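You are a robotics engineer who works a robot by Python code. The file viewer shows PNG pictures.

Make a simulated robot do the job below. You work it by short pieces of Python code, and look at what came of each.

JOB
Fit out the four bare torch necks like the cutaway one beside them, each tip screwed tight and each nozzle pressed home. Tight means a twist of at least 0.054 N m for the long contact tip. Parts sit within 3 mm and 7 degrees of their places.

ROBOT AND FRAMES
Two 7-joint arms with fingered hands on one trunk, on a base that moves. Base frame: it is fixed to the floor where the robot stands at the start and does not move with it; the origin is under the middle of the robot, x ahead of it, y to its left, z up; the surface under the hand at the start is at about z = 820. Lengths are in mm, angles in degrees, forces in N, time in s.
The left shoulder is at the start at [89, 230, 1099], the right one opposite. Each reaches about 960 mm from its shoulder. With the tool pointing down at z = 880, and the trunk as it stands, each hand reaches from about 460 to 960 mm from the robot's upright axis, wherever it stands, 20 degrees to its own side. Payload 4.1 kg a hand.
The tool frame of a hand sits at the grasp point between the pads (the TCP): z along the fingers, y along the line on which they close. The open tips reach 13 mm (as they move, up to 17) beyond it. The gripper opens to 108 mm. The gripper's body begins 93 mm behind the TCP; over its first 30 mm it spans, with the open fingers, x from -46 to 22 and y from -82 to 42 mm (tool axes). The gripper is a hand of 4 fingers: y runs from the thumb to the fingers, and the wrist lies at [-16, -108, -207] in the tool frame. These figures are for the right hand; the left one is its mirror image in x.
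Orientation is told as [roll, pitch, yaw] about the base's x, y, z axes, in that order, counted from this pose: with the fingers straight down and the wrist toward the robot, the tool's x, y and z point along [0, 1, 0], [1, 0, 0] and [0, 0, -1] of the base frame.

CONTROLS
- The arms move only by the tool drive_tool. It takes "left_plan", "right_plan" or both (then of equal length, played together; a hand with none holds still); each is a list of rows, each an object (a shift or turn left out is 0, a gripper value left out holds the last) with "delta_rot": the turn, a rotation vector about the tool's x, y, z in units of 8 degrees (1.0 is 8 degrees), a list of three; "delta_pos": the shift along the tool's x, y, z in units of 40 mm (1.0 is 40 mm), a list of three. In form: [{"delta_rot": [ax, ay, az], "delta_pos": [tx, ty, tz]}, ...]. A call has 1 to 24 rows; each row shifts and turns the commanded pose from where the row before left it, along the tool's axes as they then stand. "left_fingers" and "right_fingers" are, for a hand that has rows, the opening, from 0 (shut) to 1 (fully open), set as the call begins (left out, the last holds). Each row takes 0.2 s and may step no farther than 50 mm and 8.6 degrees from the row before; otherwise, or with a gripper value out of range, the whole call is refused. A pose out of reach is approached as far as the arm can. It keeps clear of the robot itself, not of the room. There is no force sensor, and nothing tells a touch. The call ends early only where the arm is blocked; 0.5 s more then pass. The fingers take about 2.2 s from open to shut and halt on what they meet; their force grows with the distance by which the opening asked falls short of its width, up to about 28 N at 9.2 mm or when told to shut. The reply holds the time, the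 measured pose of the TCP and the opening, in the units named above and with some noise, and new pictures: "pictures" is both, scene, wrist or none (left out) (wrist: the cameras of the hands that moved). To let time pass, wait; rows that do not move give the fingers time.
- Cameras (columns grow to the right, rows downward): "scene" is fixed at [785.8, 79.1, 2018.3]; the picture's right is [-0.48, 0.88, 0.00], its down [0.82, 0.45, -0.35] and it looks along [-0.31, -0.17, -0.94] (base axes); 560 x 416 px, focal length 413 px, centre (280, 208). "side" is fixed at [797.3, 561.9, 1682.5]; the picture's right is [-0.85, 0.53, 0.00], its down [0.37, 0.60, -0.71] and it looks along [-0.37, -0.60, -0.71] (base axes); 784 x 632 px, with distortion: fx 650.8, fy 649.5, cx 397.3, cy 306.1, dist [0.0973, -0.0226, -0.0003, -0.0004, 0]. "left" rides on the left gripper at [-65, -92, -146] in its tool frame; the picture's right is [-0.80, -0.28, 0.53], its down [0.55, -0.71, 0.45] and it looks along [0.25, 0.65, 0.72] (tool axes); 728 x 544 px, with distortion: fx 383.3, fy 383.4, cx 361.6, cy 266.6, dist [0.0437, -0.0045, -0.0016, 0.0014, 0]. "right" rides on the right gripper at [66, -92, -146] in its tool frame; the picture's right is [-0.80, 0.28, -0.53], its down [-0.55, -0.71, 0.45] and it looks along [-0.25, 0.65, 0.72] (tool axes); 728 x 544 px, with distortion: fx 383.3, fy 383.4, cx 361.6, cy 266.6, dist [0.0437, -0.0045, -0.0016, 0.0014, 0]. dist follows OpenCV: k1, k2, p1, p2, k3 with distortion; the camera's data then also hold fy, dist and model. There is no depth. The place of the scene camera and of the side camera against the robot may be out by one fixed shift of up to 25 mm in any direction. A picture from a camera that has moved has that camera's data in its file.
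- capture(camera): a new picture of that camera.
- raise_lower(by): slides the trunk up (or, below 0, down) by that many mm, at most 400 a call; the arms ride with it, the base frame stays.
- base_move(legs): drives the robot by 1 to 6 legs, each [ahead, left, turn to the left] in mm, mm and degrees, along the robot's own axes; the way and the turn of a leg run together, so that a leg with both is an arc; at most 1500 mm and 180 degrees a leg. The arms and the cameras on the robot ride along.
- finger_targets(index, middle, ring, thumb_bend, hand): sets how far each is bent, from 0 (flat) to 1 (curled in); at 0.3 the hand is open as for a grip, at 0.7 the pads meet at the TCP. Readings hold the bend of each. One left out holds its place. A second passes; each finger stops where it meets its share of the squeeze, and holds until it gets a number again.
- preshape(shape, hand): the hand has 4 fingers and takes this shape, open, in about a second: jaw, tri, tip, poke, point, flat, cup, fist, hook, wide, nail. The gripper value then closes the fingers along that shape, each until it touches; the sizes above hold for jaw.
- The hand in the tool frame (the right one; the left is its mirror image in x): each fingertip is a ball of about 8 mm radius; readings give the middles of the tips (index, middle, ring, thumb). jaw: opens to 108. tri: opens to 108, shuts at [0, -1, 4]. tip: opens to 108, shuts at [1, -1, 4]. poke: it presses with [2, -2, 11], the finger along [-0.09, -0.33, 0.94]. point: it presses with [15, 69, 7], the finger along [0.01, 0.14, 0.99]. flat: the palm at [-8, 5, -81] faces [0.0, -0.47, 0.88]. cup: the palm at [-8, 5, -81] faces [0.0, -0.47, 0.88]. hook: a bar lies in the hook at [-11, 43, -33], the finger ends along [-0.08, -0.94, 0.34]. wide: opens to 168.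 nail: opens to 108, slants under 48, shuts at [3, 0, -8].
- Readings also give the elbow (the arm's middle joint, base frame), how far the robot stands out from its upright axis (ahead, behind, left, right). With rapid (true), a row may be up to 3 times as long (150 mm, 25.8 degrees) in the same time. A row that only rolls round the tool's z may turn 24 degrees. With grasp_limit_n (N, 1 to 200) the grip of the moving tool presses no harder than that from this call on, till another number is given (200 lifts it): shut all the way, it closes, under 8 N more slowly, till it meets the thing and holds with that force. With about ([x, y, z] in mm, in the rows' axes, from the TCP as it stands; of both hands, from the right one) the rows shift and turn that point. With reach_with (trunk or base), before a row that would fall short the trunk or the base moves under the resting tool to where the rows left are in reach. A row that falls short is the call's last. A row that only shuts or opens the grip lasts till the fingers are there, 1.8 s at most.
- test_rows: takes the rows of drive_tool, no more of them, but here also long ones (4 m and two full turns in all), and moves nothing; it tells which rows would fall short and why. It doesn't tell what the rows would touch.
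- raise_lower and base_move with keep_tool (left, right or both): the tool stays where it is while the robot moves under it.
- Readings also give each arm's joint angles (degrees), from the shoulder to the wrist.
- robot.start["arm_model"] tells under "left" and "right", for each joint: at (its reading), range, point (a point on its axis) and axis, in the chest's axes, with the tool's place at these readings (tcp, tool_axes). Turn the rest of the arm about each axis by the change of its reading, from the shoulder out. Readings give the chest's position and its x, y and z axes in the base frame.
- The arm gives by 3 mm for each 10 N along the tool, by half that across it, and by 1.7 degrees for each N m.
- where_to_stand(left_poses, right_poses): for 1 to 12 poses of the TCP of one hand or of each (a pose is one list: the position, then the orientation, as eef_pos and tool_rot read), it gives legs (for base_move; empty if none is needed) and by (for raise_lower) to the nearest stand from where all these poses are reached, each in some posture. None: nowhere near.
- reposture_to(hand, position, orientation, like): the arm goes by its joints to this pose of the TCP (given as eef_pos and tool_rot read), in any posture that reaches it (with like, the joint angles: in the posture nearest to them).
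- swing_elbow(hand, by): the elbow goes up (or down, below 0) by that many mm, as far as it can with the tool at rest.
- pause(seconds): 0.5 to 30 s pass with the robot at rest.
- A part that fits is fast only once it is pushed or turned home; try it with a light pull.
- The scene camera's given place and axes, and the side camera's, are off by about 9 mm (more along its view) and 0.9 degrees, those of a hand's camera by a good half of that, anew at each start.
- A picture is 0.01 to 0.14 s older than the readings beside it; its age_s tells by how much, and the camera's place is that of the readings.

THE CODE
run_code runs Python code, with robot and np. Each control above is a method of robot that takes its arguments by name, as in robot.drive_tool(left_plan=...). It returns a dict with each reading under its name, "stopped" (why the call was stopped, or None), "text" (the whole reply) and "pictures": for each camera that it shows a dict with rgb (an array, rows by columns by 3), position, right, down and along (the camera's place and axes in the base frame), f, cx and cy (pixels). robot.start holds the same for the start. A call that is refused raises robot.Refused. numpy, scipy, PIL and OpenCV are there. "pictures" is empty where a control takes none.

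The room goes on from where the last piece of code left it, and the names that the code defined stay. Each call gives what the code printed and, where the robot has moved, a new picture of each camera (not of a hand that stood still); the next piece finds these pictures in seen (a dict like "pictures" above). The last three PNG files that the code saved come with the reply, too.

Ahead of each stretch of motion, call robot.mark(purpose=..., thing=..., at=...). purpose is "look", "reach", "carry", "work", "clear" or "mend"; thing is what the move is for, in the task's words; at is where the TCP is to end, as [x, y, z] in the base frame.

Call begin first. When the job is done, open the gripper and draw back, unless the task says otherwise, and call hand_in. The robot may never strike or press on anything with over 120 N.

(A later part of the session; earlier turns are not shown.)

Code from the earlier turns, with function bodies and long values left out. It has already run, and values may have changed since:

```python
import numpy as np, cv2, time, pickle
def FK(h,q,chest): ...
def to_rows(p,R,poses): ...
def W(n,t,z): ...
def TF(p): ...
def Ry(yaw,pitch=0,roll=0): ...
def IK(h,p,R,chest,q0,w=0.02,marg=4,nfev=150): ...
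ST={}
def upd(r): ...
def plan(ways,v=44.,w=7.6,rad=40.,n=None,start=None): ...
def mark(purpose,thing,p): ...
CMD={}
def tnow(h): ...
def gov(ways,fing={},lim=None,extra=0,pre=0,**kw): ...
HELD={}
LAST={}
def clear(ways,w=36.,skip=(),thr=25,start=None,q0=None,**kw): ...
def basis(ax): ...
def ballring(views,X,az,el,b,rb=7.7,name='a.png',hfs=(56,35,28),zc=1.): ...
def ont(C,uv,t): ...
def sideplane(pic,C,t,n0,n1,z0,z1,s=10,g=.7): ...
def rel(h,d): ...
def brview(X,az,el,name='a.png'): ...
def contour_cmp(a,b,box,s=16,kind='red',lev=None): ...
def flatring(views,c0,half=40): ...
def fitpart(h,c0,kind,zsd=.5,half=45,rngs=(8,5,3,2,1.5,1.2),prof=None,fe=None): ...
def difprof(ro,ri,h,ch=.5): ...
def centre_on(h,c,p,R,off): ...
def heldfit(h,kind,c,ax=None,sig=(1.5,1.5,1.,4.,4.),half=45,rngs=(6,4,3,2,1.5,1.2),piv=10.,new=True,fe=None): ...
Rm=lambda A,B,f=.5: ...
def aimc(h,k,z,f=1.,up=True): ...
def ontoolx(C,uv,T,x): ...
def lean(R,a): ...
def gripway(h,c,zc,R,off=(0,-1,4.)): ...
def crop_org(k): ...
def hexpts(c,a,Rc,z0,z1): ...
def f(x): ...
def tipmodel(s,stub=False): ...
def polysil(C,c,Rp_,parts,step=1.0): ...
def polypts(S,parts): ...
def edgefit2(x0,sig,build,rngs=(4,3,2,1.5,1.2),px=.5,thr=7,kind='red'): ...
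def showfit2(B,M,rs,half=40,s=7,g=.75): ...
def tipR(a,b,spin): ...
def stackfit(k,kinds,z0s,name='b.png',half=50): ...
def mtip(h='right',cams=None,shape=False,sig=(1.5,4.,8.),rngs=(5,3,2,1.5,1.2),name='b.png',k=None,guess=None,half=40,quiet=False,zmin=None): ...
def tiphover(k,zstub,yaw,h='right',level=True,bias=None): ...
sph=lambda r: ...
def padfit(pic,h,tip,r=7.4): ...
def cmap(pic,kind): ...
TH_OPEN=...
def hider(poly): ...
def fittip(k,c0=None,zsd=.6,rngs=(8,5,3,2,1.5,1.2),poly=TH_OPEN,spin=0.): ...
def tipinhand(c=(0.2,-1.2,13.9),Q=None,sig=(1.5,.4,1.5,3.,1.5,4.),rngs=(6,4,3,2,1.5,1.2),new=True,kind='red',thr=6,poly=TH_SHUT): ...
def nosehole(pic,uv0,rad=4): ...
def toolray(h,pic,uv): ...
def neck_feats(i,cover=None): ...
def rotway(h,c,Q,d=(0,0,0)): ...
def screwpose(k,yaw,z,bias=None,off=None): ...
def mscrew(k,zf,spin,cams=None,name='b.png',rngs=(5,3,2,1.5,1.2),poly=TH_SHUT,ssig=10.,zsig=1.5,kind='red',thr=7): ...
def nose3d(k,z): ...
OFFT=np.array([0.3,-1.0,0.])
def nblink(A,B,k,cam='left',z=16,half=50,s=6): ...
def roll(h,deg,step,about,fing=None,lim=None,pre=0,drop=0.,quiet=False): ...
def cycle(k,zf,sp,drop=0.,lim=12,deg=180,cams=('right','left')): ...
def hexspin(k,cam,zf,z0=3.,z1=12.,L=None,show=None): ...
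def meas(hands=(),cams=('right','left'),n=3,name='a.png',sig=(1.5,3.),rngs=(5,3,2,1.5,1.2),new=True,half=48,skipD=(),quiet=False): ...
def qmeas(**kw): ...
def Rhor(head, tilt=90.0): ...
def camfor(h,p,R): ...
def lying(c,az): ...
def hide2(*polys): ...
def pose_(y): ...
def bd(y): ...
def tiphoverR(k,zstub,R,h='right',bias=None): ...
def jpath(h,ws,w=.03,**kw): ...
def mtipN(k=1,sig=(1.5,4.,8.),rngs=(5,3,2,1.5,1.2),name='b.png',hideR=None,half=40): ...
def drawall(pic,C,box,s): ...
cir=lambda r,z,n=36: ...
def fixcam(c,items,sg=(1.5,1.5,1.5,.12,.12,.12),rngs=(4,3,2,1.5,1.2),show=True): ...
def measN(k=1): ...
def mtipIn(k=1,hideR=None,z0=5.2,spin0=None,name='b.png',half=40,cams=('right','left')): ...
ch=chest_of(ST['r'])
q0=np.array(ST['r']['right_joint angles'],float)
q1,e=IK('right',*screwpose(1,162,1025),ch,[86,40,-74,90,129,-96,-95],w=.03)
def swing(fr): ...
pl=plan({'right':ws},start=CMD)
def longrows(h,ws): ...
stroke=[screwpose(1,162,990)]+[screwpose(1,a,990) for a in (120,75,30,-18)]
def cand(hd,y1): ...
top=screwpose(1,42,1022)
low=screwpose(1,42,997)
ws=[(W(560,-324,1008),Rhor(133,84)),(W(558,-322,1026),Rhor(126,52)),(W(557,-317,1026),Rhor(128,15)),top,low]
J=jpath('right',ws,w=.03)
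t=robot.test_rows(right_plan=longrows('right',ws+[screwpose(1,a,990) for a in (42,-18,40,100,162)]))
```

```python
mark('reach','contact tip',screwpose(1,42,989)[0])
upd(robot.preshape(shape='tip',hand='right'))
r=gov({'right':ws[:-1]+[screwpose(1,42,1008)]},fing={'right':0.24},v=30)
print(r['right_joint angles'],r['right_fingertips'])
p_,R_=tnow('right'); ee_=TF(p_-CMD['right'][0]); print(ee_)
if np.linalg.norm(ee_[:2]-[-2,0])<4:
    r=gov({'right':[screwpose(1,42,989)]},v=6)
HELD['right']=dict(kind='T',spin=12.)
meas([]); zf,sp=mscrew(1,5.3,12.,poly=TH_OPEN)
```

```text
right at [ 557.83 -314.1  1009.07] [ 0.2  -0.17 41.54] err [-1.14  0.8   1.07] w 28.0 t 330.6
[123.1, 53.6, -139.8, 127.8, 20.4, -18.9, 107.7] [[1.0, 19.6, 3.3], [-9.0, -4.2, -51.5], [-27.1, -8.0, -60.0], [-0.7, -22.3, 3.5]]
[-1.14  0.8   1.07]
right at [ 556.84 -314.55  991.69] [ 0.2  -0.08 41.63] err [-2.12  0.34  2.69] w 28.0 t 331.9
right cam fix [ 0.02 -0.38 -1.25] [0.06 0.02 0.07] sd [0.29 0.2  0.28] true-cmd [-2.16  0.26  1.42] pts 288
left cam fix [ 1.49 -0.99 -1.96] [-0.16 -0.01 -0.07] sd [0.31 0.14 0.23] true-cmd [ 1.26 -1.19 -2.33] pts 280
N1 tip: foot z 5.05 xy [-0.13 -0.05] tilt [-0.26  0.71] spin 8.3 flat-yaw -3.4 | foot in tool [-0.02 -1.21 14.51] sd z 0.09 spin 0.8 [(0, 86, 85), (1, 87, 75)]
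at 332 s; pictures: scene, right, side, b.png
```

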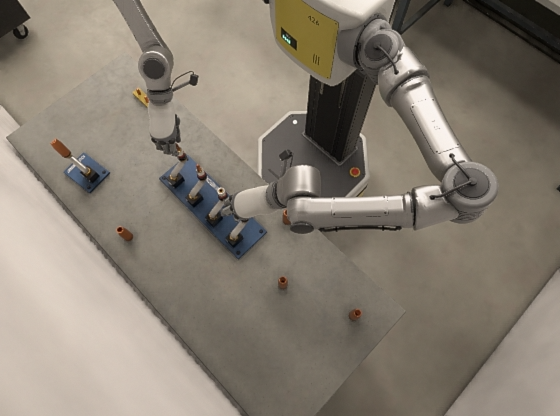

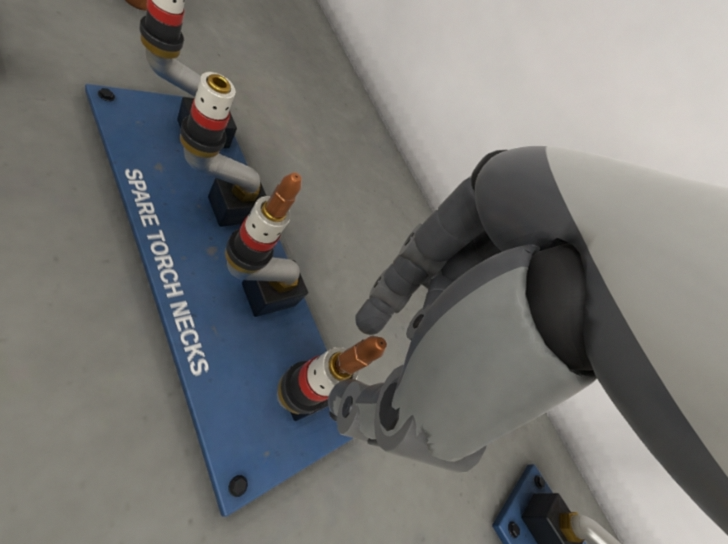

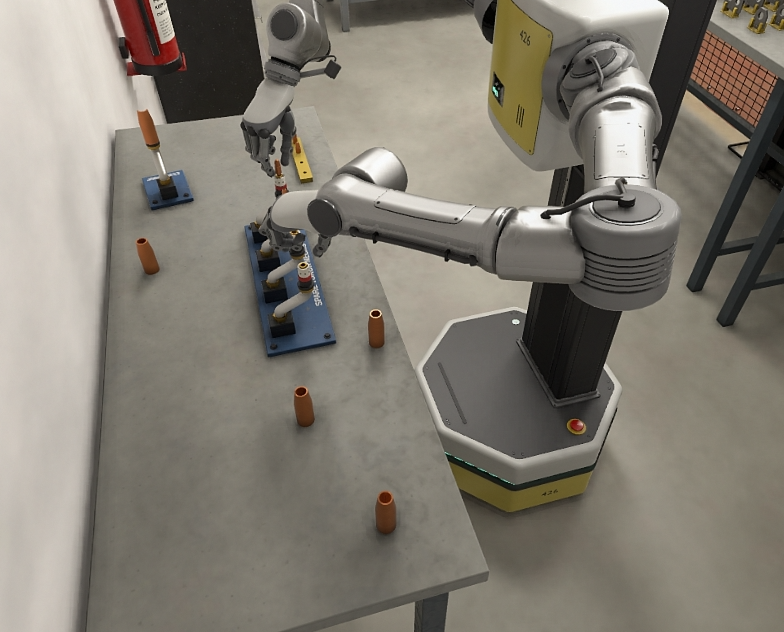

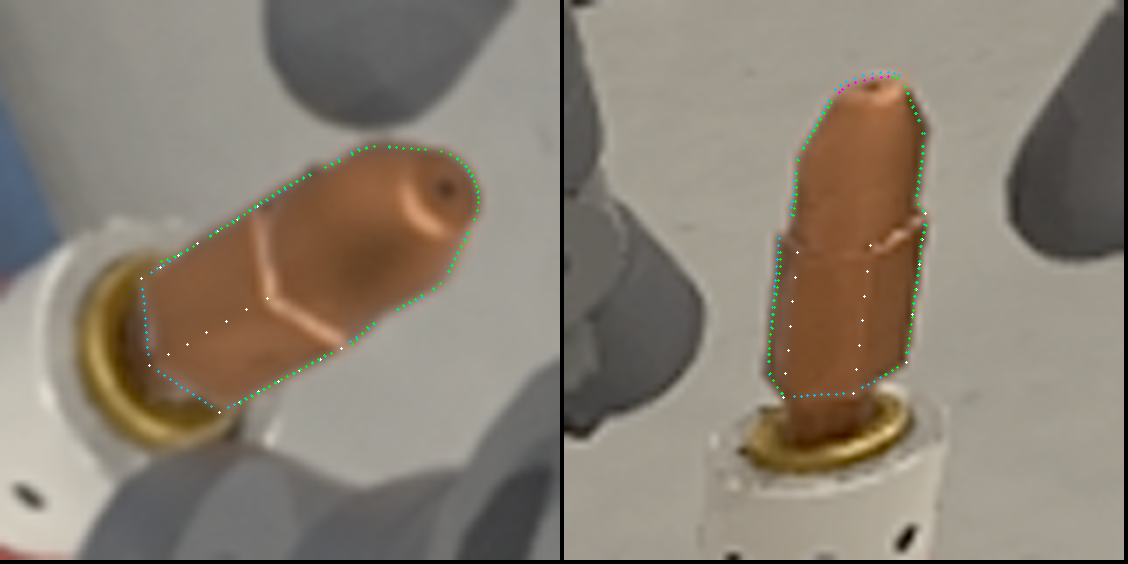

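```python
mark('work','contact tip',CMD['right'][0])
r=roll('right',-60,8,OFFT,fing=0,lim=8,pre=1,drop=1.6)
print(r['right_joint angles'])
qmeas(); HIST=[dict(LAST)]; zf,sp=mscrew(1,zf-.2,sp-60)
```

```text
right yaw -18.5 err [-0.83  1.53  1.2 ] w 8.8 tips [0.9, 10.2, 4.9] [0.2, -12.8, 1.2] t 335.3
[118.7, 41.8, -123.7, 133.8, 57.6, -66.4, 142.8]
N1 tip: foot z 4.45 xy [-0.05 -0.01] tilt [-0.14  0.15] spin -51.3 flat-yaw -2.9 | foot in tool [-0.5  -1.45 13.28] sd z 0.17 spin 2.8 [(0, 39, 39), (1, 35, 32)]
at 335 s; pictures: scene, right, side, b.png
```

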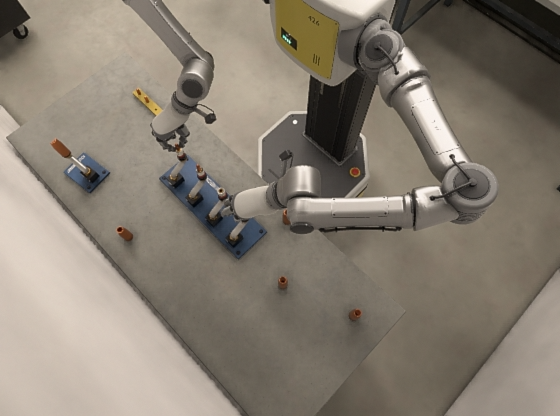

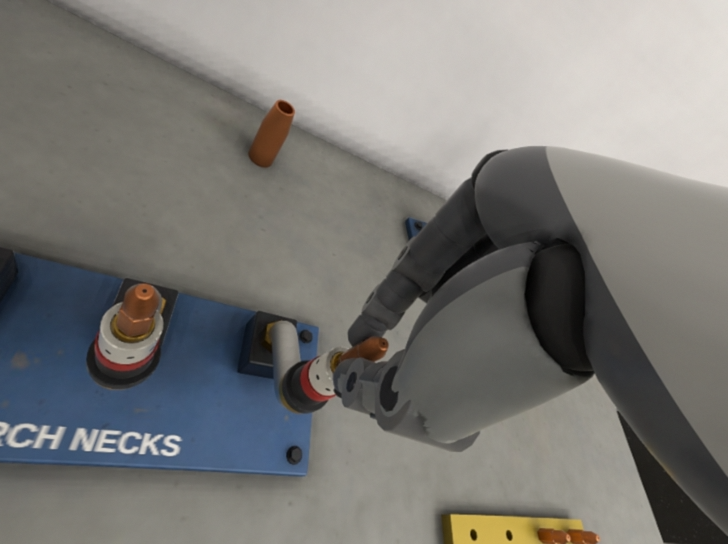

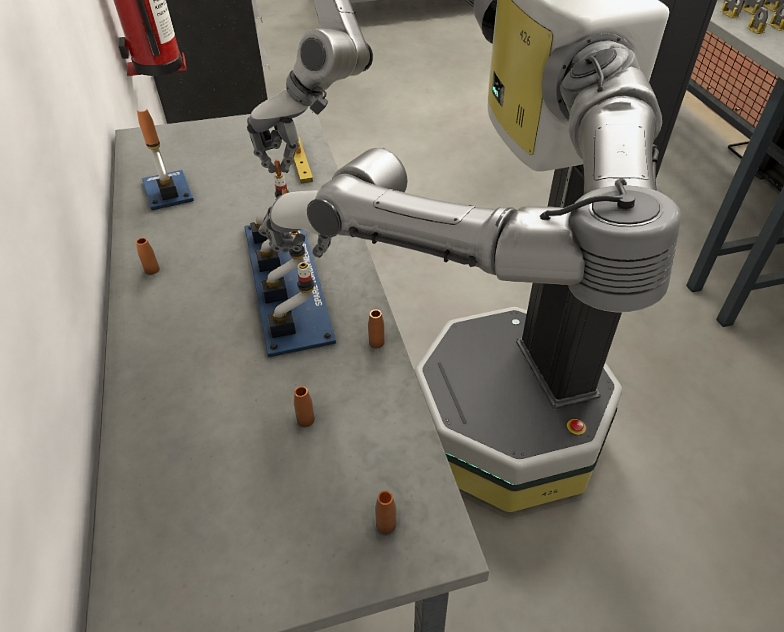

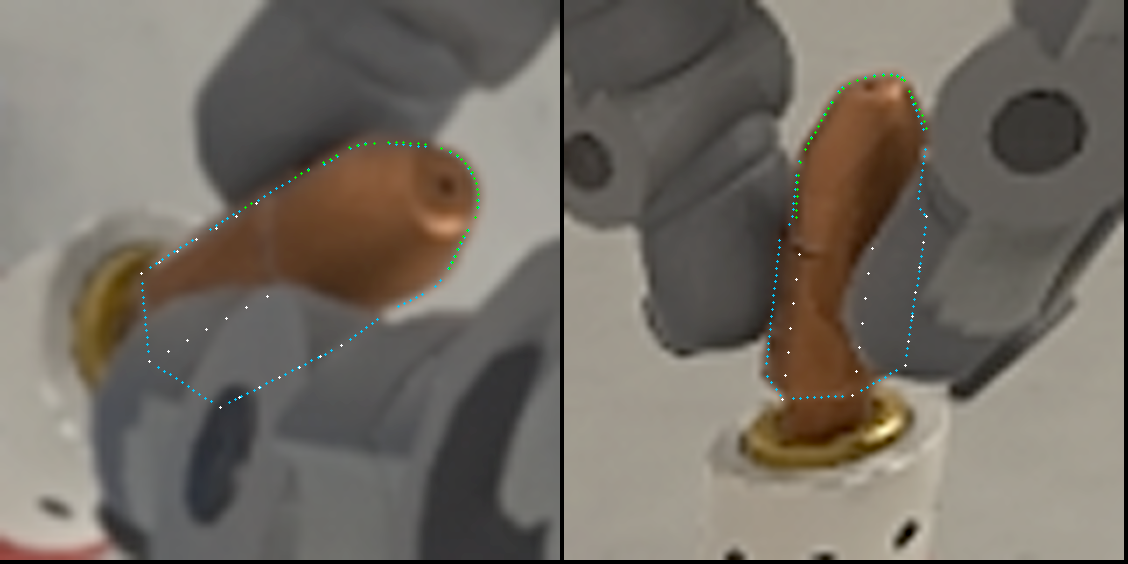

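```python
r=roll('right',180,18,OFFT,fing=.24,pre=1)
print(r['right_joint angles'],r["right joints allow a turn about the tool's z of"])
meas([]); z2,s2=mscrew(1,zf+.3,sp,poly=TH_OPEN)
```

```text
right yaw 161.3 err [-1.07 -1.25  0.86] w 27.9 tips [-0.5, 21.6, 4.8] [-1.0, -21.6, 2.9] t 339.2
[105.8, 38.5, -123.4, 77.8, -21.7, 77.9, 46.4] [280.0, -350.0]
right cam fix [-1.9   1.37 -1.13] [0.04 0.12 0.04] sd [0.3  0.18 0.38] true-cmd [-3.34  0.16 -0.07] pts 144
left cam fix [ 1.35 -0.74 -1.11] [-0.14 -0.01 -0.04] sd [0.31 0.15 0.23] true-cmd [ 1.4  -0.62 -2.35] pts 296
N1 tip: foot z 4.77 xy [-0.06  0.13] tilt [0.43 0.76] spin -46.1 flat-yaw 2.5 | foot in tool [ 0.01 -2.31 11.69] sd z 0.15 spin 1.9 [(0, 78, 59), (1, 54, 54)]
at 339 s; pictures: scene, right, side, b.png
```

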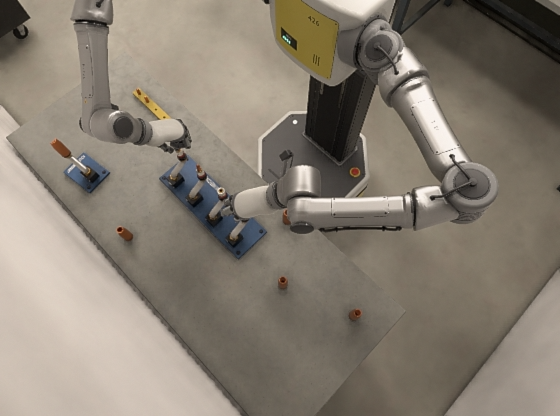

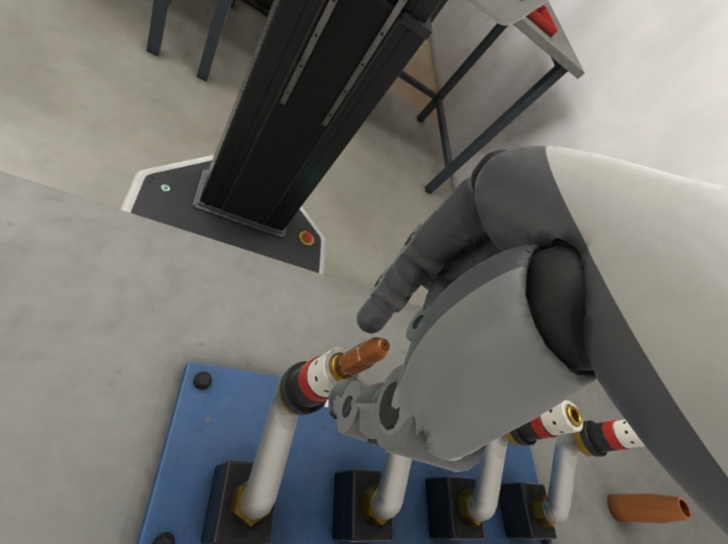

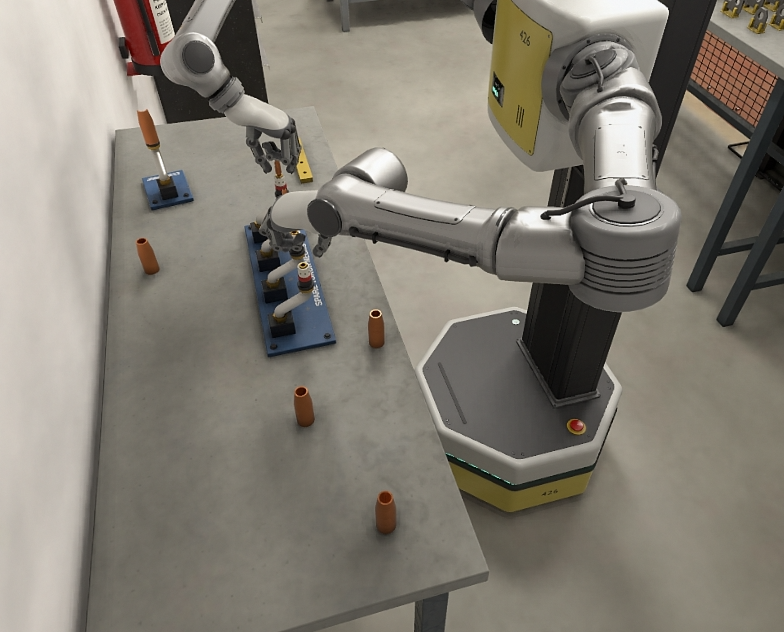

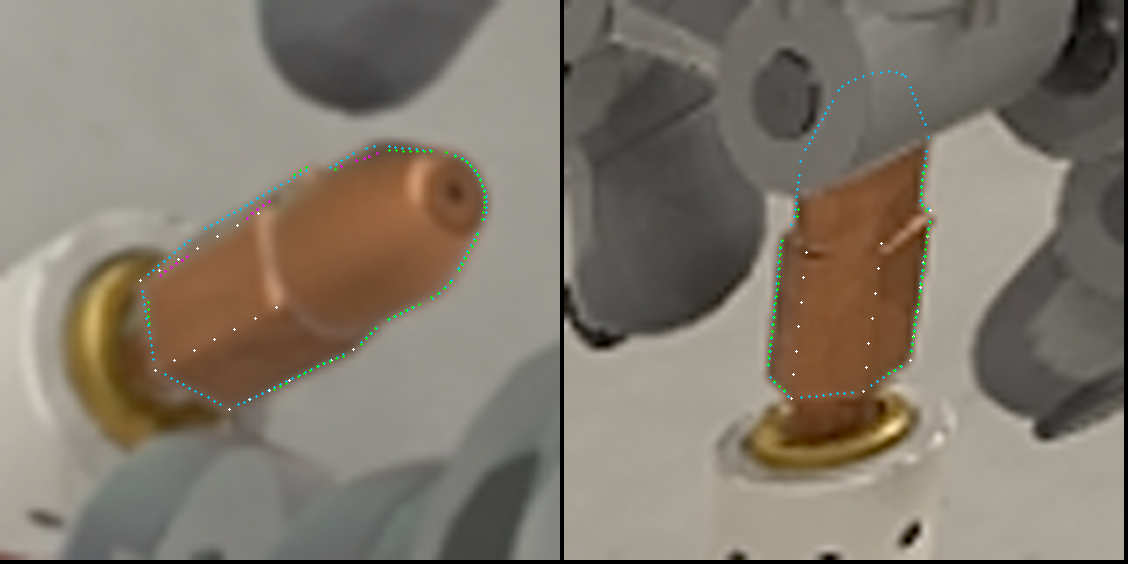

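```python
zf,sp=z2,s2
r=roll('right',-180,13,OFFT,fing=0,lim=12,pre=1)
qmeas(); HIST.append(dict(LAST)); zf,sp=mscrew(1,zf-.62,sp-180,name='b.png')
if 3.4<zf<4.6: zf,sp=cycle(1,zf,sp,0.,lim=12)
```

```text
right yaw -18.4 err [-1.43  0.02 -0.86] w 5.2 tips [2.1, 9.0, 4.7] [0.7, -12.3, 2.7] t 343.4
N1 tip: foot z 3.84 xy [-0.04  0.05] tilt [0.36 0.33] spin -204.9 flat-yaw 23.2 | foot in tool [ 0.57 -1.72 11.96] sd z 0.17 spin 3.3 [(0, 51, 51), (1, 52, 51)]
right yaw -18.4 err [-0.63 -0.    0.84] w 5.9 tips [3.2, 8.5, 4.8] [0.0, -12.0, 3.0] t 351.7
N1 tip: foot z 3.14 xy [-0.13 -0.08] tilt [-0.32  0.26] spin -377.9 flat-yaw -29.8 | foot in tool [ 1.1  -1.83 13.3 ] sd z 0.16 spin 3.1 [(0, 50, 50), (1, 55, 55)]
at 352 s; pictures: scene, right, side, b.png, a.png
```

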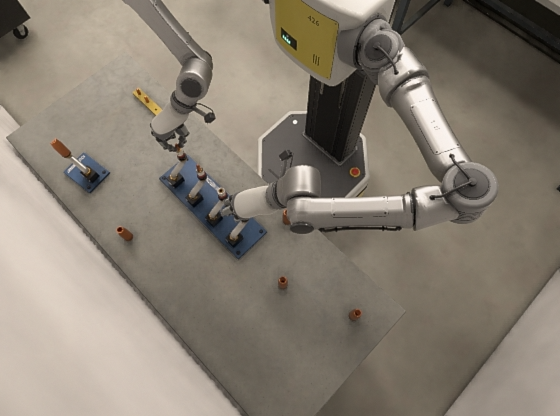

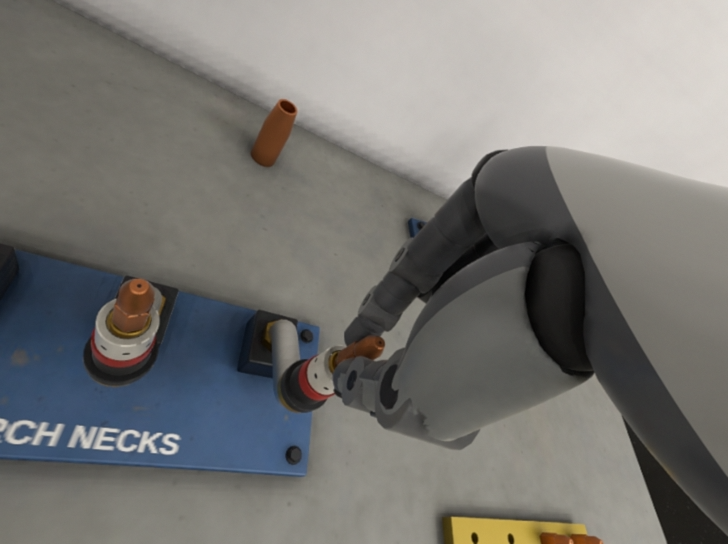

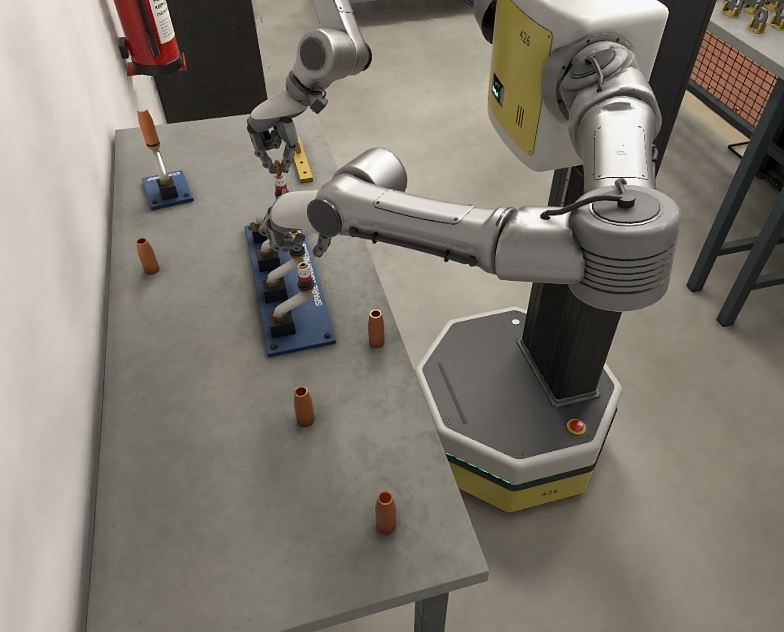

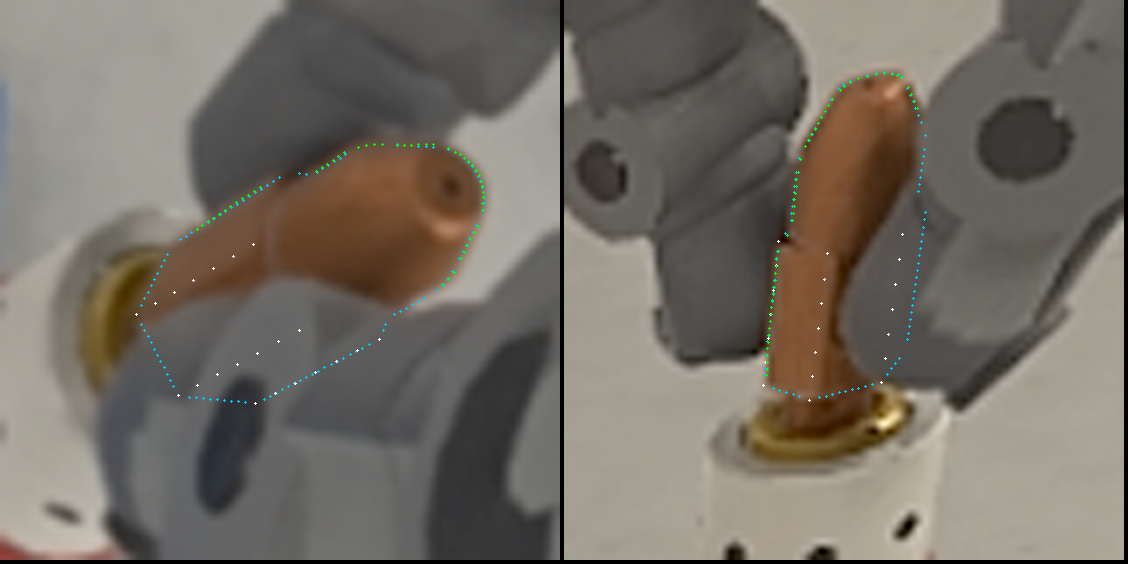

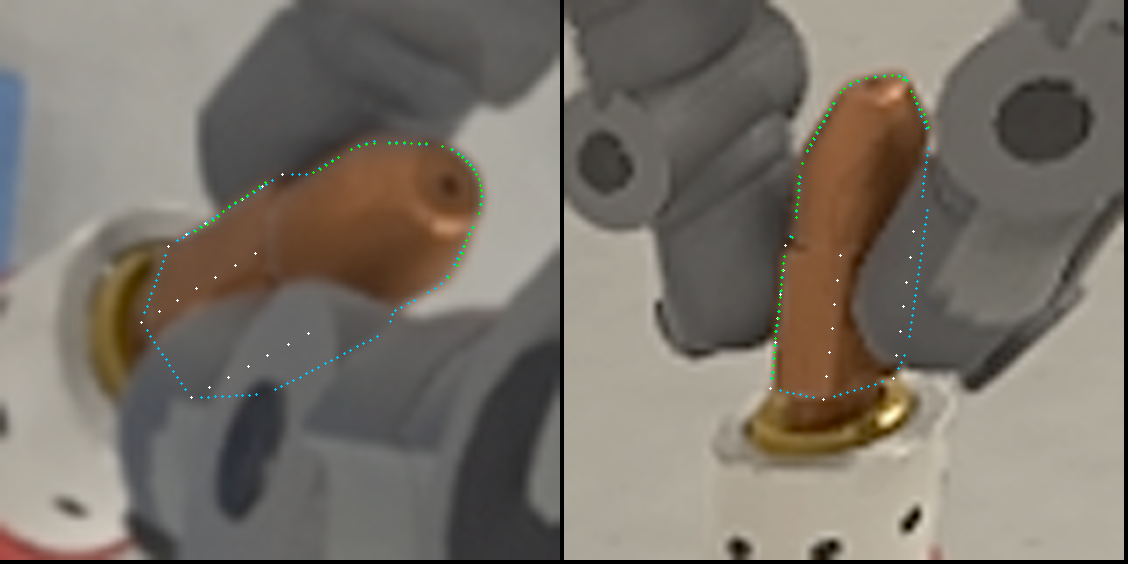

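```python
for d in (0.,1.25,0.,1.25):
    zprev=zf; zf,sp=cycle(1,zf,sp,d,lim=12)
    if not(0.2<zprev-zf<1.1): print('check'); break
```

```text
right yaw -18.4 err [-0.66  0.42  0.72] w 6.0 tips [2.6, 8.0, 4.0] [0.5, -13.1, 3.5] t 360.1
N1 tip: foot z 2.67 xy [0.02 0.08] tilt [0.28 0.33] spin -552.3 flat-yaw -23.9 | foot in tool [ 1.15 -2.74 13.23] sd z 0.17 spin 2.5 [(0, 46, 46), (1, 54, 50)]
right yaw -18.4 err [-0.6   0.74  0.95] w 5.6 tips [1.0, 9.4, 4.9] [1.7, -11.4, 3.7] t 368.8
N1 tip: foot z 2.06 xy [0.17 0.08] tilt [0.28 0.38] spin -731.8 flat-yaw -23.3 | foot in tool [ 0.88 -1.56 12.42] sd z 0.21 spin 2.6 [(0, 50, 48), (1, 52, 39)]
right yaw -18.8 err [0.19 0.71 0.69] w 6.1 tips [1.7, 8.1, 3.6] [-0.6, -11.9, 3.1] t 377.4
N1 tip: foot z 1.30 xy [0.1  0.02] tilt [0.41 0.24] spin -913.4 flat-yaw -24.7 | foot in tool [ 0.53 -1.95 13.68] sd z 0.18 spin 2.6 [(0, 41, 41), (1, 51, 51)]
right yaw -18.8 err [-0.98 -0.17 -0.37] w 7.7 tips [2.1, 8.8, 3.3] [0.5, -12.0, 3.3] t 386.0
N1 tip: foot z 0.92 xy [0.01 0.09] tilt [0.11 0.33] spin -1097.2 flat-yaw -28.4 | foot in tool [ 1.18 -1.64 11.96] sd z 0.17 spin 2.8 [(0, 50, 49), (1, 54, 52)]
at 386 s; pictures: scene, right, side, a.png
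```

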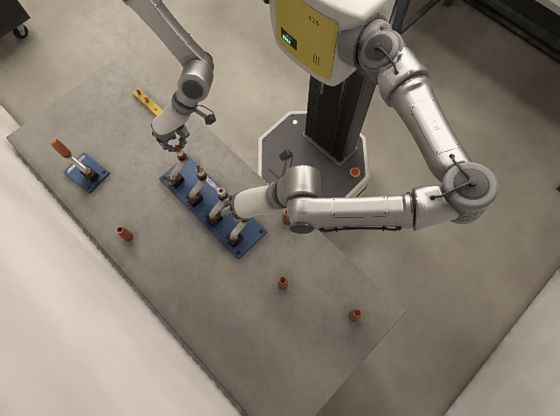

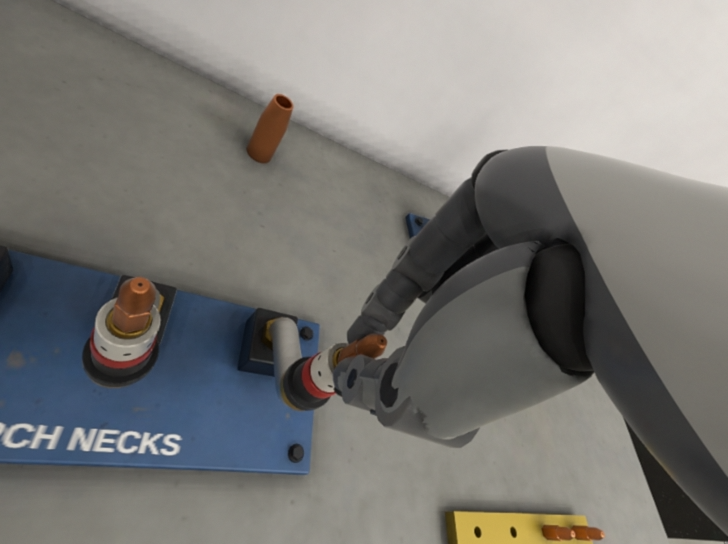

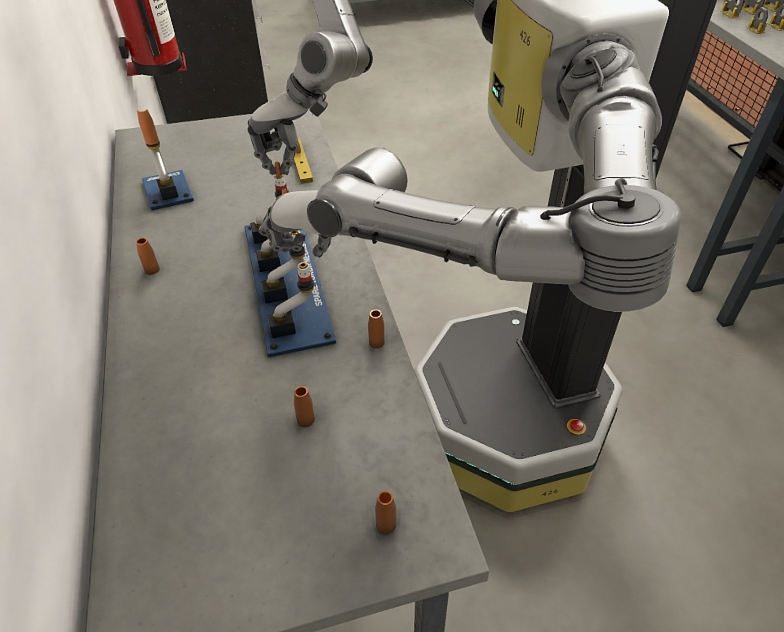

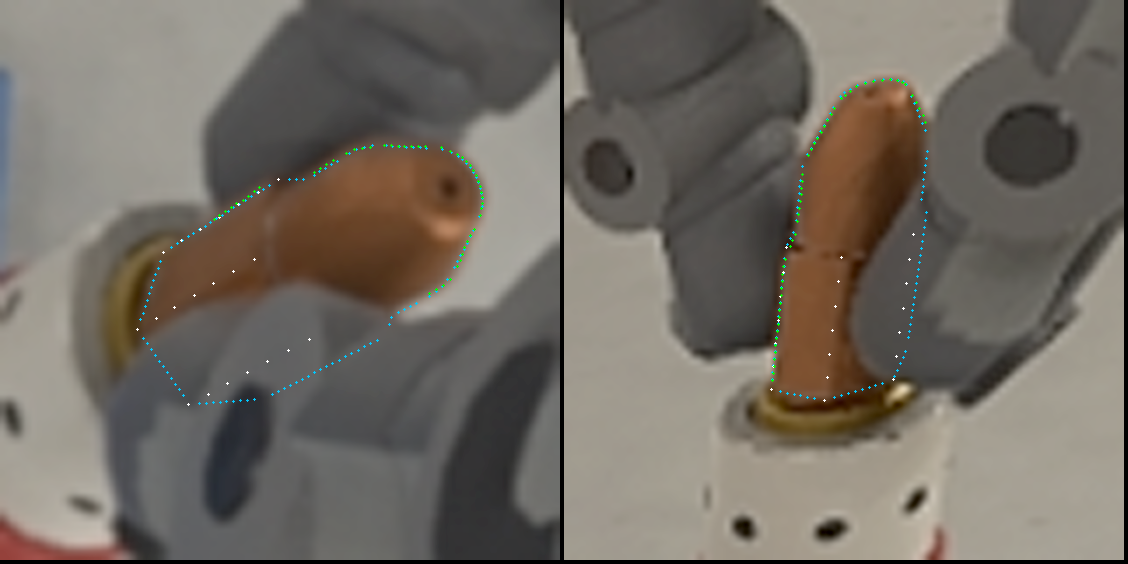

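```python
zf,sp=cycle(1,zf,sp,0.,lim=12)
r=roll('right',180,18,OFFT,fing=.2,pre=1,drop=0.6,quiet=True)
qmeas(); zf,sp=mscrew(1,zf,sp,poly=TH_OPEN,name='b.png'); print(hexspin(1,'left',zf),hexspin(1,'right',zf))
```

```text
right yaw -18.7 err [-1.26 -0.11  0.65] w 8.5 tips [2.9, 9.0, 4.1] [0.8, -12.8, 2.3] t 394.4
N1 tip: foot z 0.11 xy [0.01 0.02] tilt [0.31 0.31] spin -1273.9 flat-yaw -25.0 | foot in tool [ 1.59 -1.63 13.35] sd z 0.17 spin 2.7 [(0, 48, 48), (1, 55, 54)]
N1 tip: foot z -0.01 xy [0.06 0.1 ] tilt [-0.63  0.29] spin -1267.1 flat-yaw -18.0 | foot in tool [ 0.06 -2.72 12.65] sd z 0.44 spin 1.2 [(0, 69, 54), (1, 31, 27)]
(np.float64(50.1654003283509), np.float64(-0.3267102771335178)) (np.float64(52.31771391262953), np.float64(-0.21355660756429037))
at 398 s; pictures: scene, right, side, a.png, b.png
```

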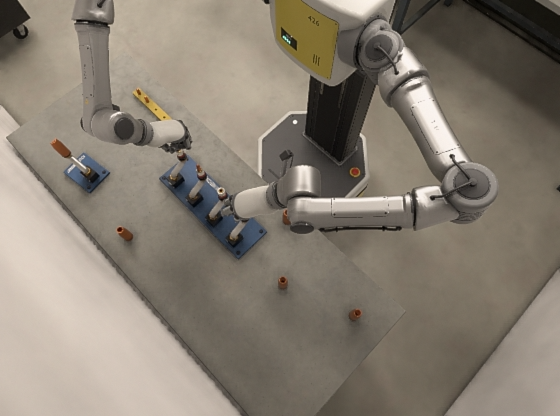

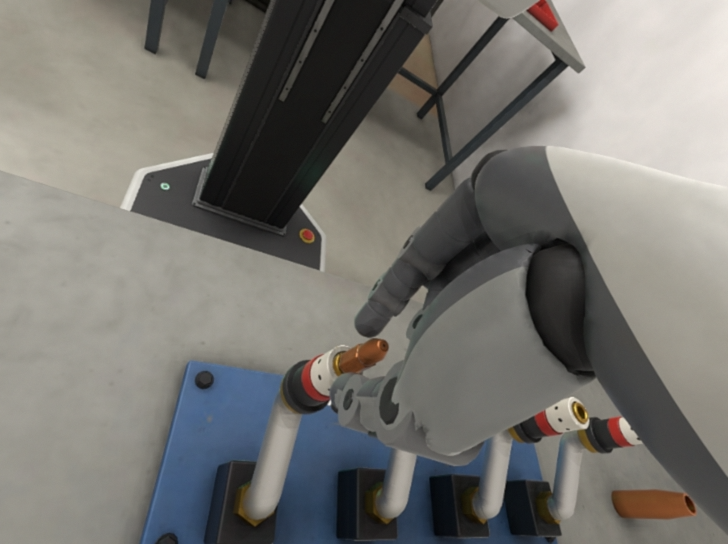

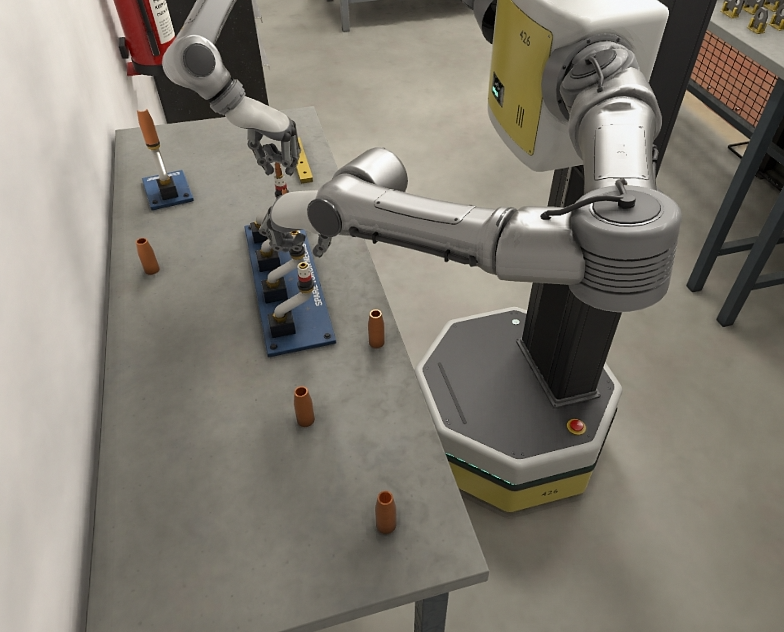

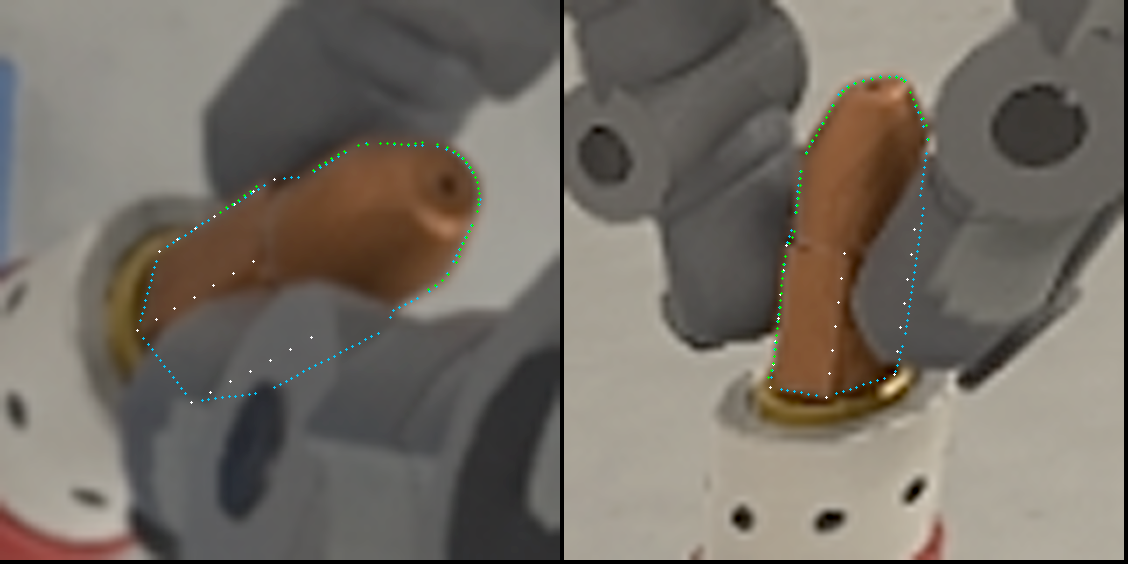

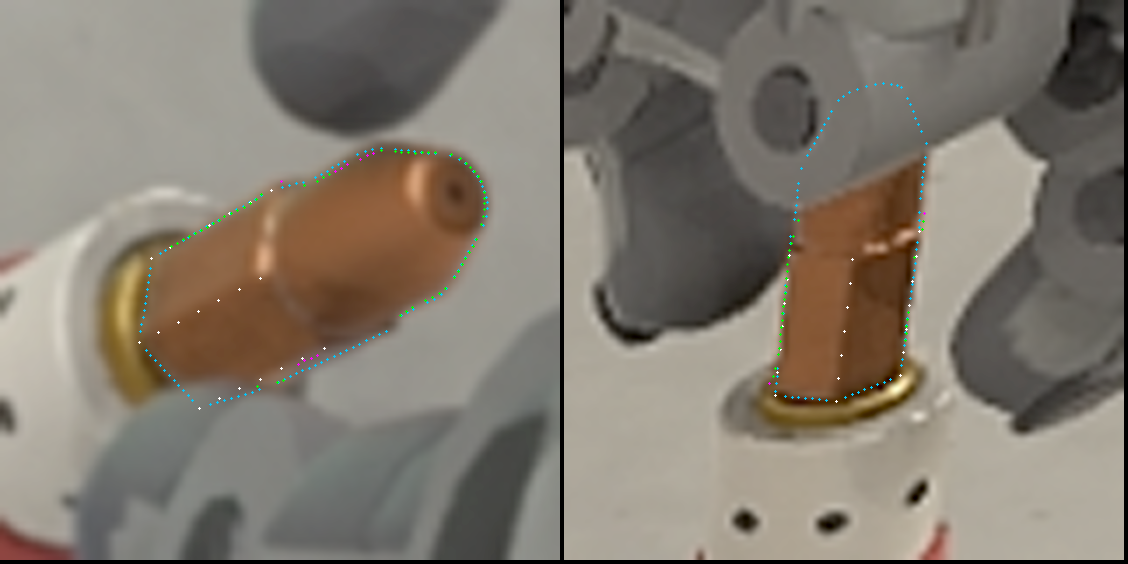

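```python
sp=-1269.
def part(k,deg,lim,first=False,step=11):
    global zf,sp
    r=roll('right',-deg,step,OFFT,fing=0,lim=lim,pre=1 if first else 0)
    qmeas(); HIST.append(dict(LAST)); hs=[hexspin(k,c,zf) for c in ('left','right')]
    print('if followed: %.1f (mod 60 %.1f), if stuck: %.1f'%(sp-deg,(sp-deg)%60,sp%60),'hexspin',np.round(hs,2).tolist())
    z2,s2=mscrew(k,zf,sp-deg,name='a.png',ssig=15.)
    return z2,s2
z2,s2=part(1,90,20,True)
```

```text
right yaw 71.3 err [-1.12 -0.15 -0.76] w 2.8 tips [1.4, 8.2, 4.3] [0.5, -11.5, 2.7] t 401.8
if followed: -1359.0 (mod 60 21.0), if stuck: 51.0 hexspin [[18.12, 0.2], [58.8, -0.04]]
N1 tip: foot z 0.09 xy [-0.03 -0.  ] tilt [-0.29  0.41] spin -1360.2 flat-yaw -21.6 | foot in tool [ 0.5  -2.47 12.2 ] sd z 0.10 spin 3.9 [(0, 52, 47), (1, 44, 43)]
at 402 s; pictures: scene, right, side, a.png
```

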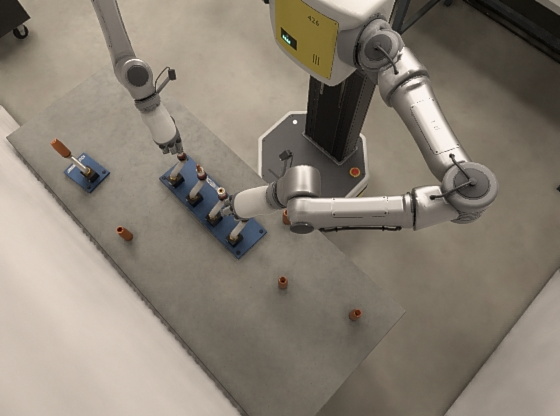

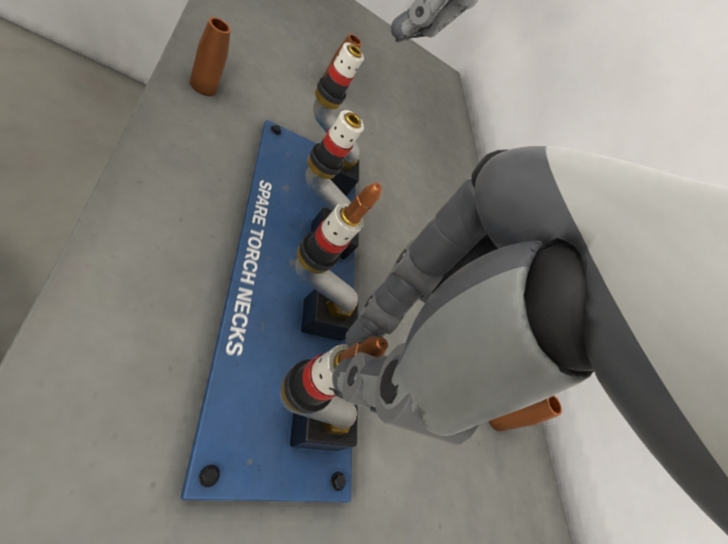

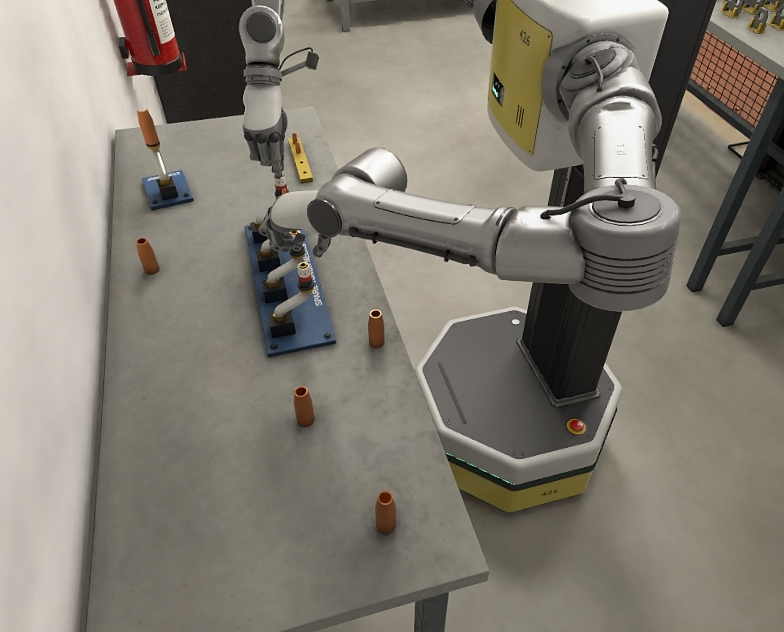

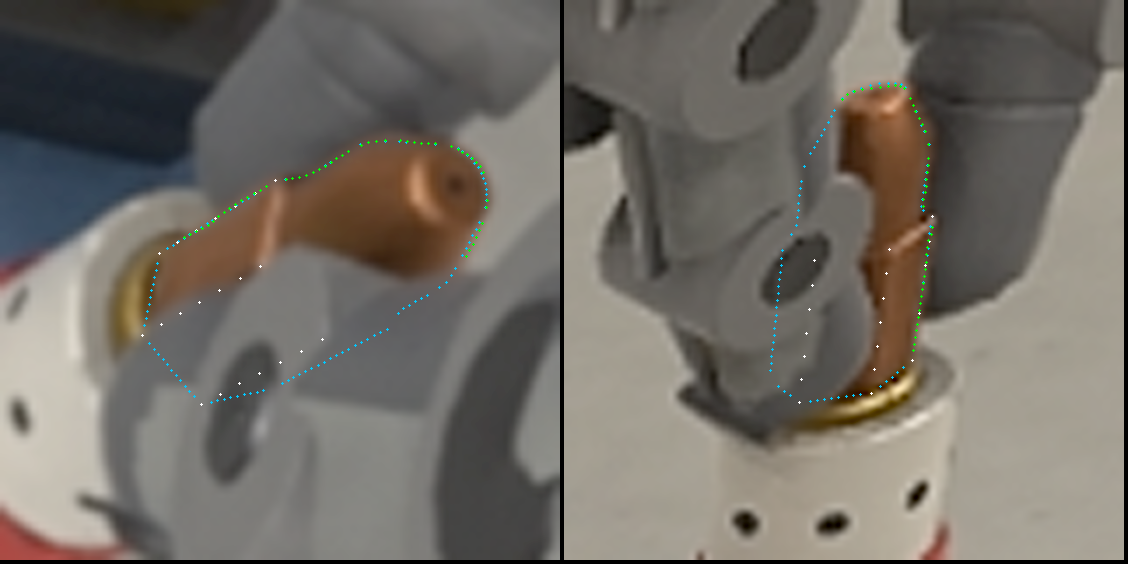

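```python
zf,sp=z2,s2
z2,s2=part(1,50,20)
```

```text
right yaw 21.3 err [-1.33  1.34  0.04] w 2.2 tips [1.5, 8.0, 4.1] [0.5, -11.5, 2.7] t 403.5
if followed: -1410.2 (mod 60 29.8), if stuck: 19.8 hexspin [[29.18, 0.55], [22.57, 0.06]]
N1 tip: foot z -0.26 xy [0.13 0.06] tilt [0.6 0.7] spin -1378.0 flat-yaw 10.6 | foot in tool [ 0.56 -2.05 12.95] sd z 0.12 spin 4.9 [(0, 35, 35), (1, 21, 14)]
at 404 s; pictures: scene, right, side, a.png
```

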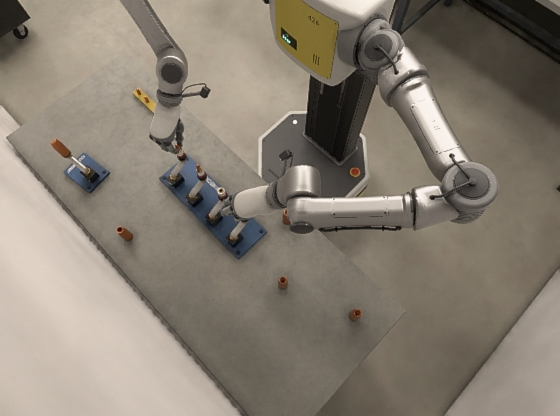

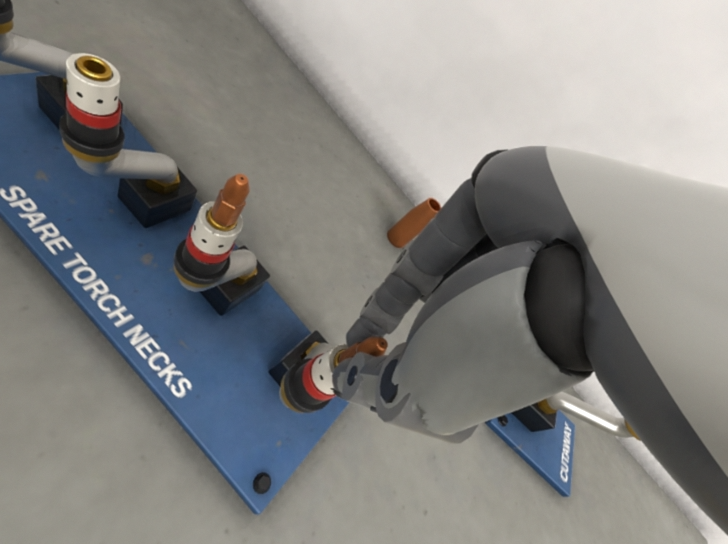

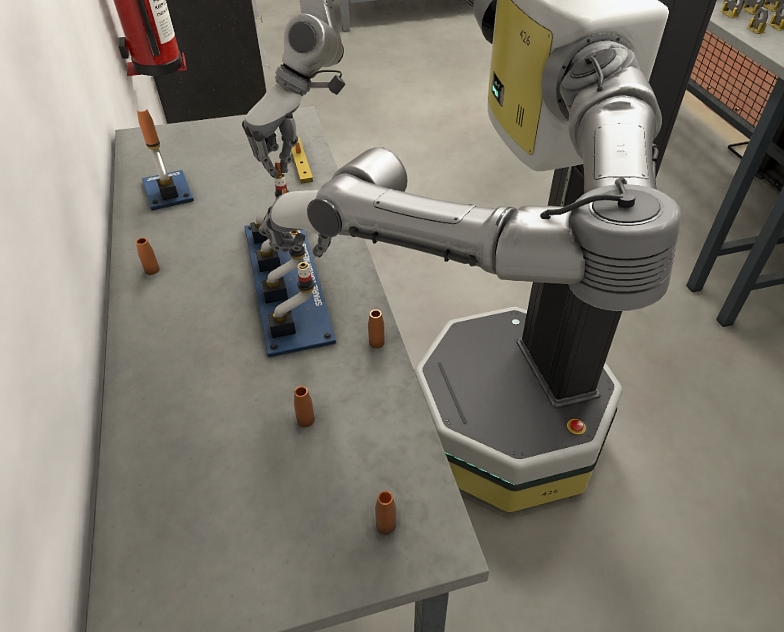

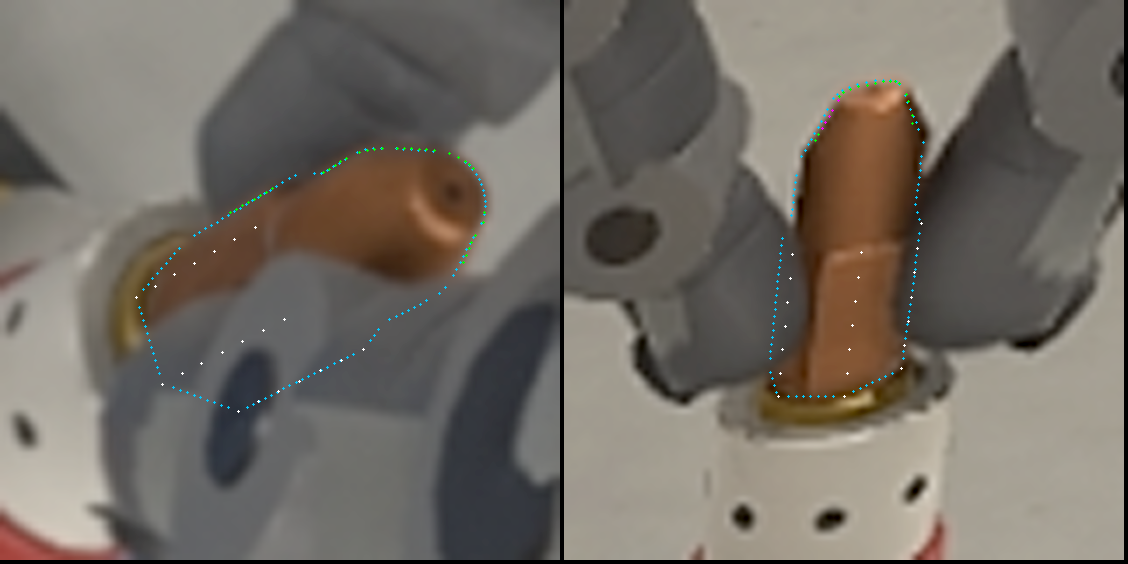

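```python
sp=-1410.8
z2,s2=part(1,40,20,step=8); print(ST['r']['right_joint angles'],ST['r']["right joints allow a turn about the tool's z of"])
```

```text
right yaw -18.5 err [-1.16  4.28  0.51] w 2.6 tips [2.3, 7.5, 5.4] [1.5, -10.9, 3.2] t 405.2
if followed: -1450.8 (mod 60 49.2), if stuck: 29.2 hexspin [[21.03, 0.12], [13.64, 0.0]]
N1 tip: foot z -0.26 xy [ 0.01 -0.07] tilt [0.5  0.16] spin -1450.8 flat-yaw -22.3 | foot in tool [-2.58 -1.05 13.07] sd z 0.24 spin 6.2 [(0, 14, 14), (1, 33, 27)]
[117.2, 42.0, -122.6, 133.7, 57.1, -67.4, 142.8] [100.0, -360.0]
at 405 s; pictures: scene, right, side, a.png
```

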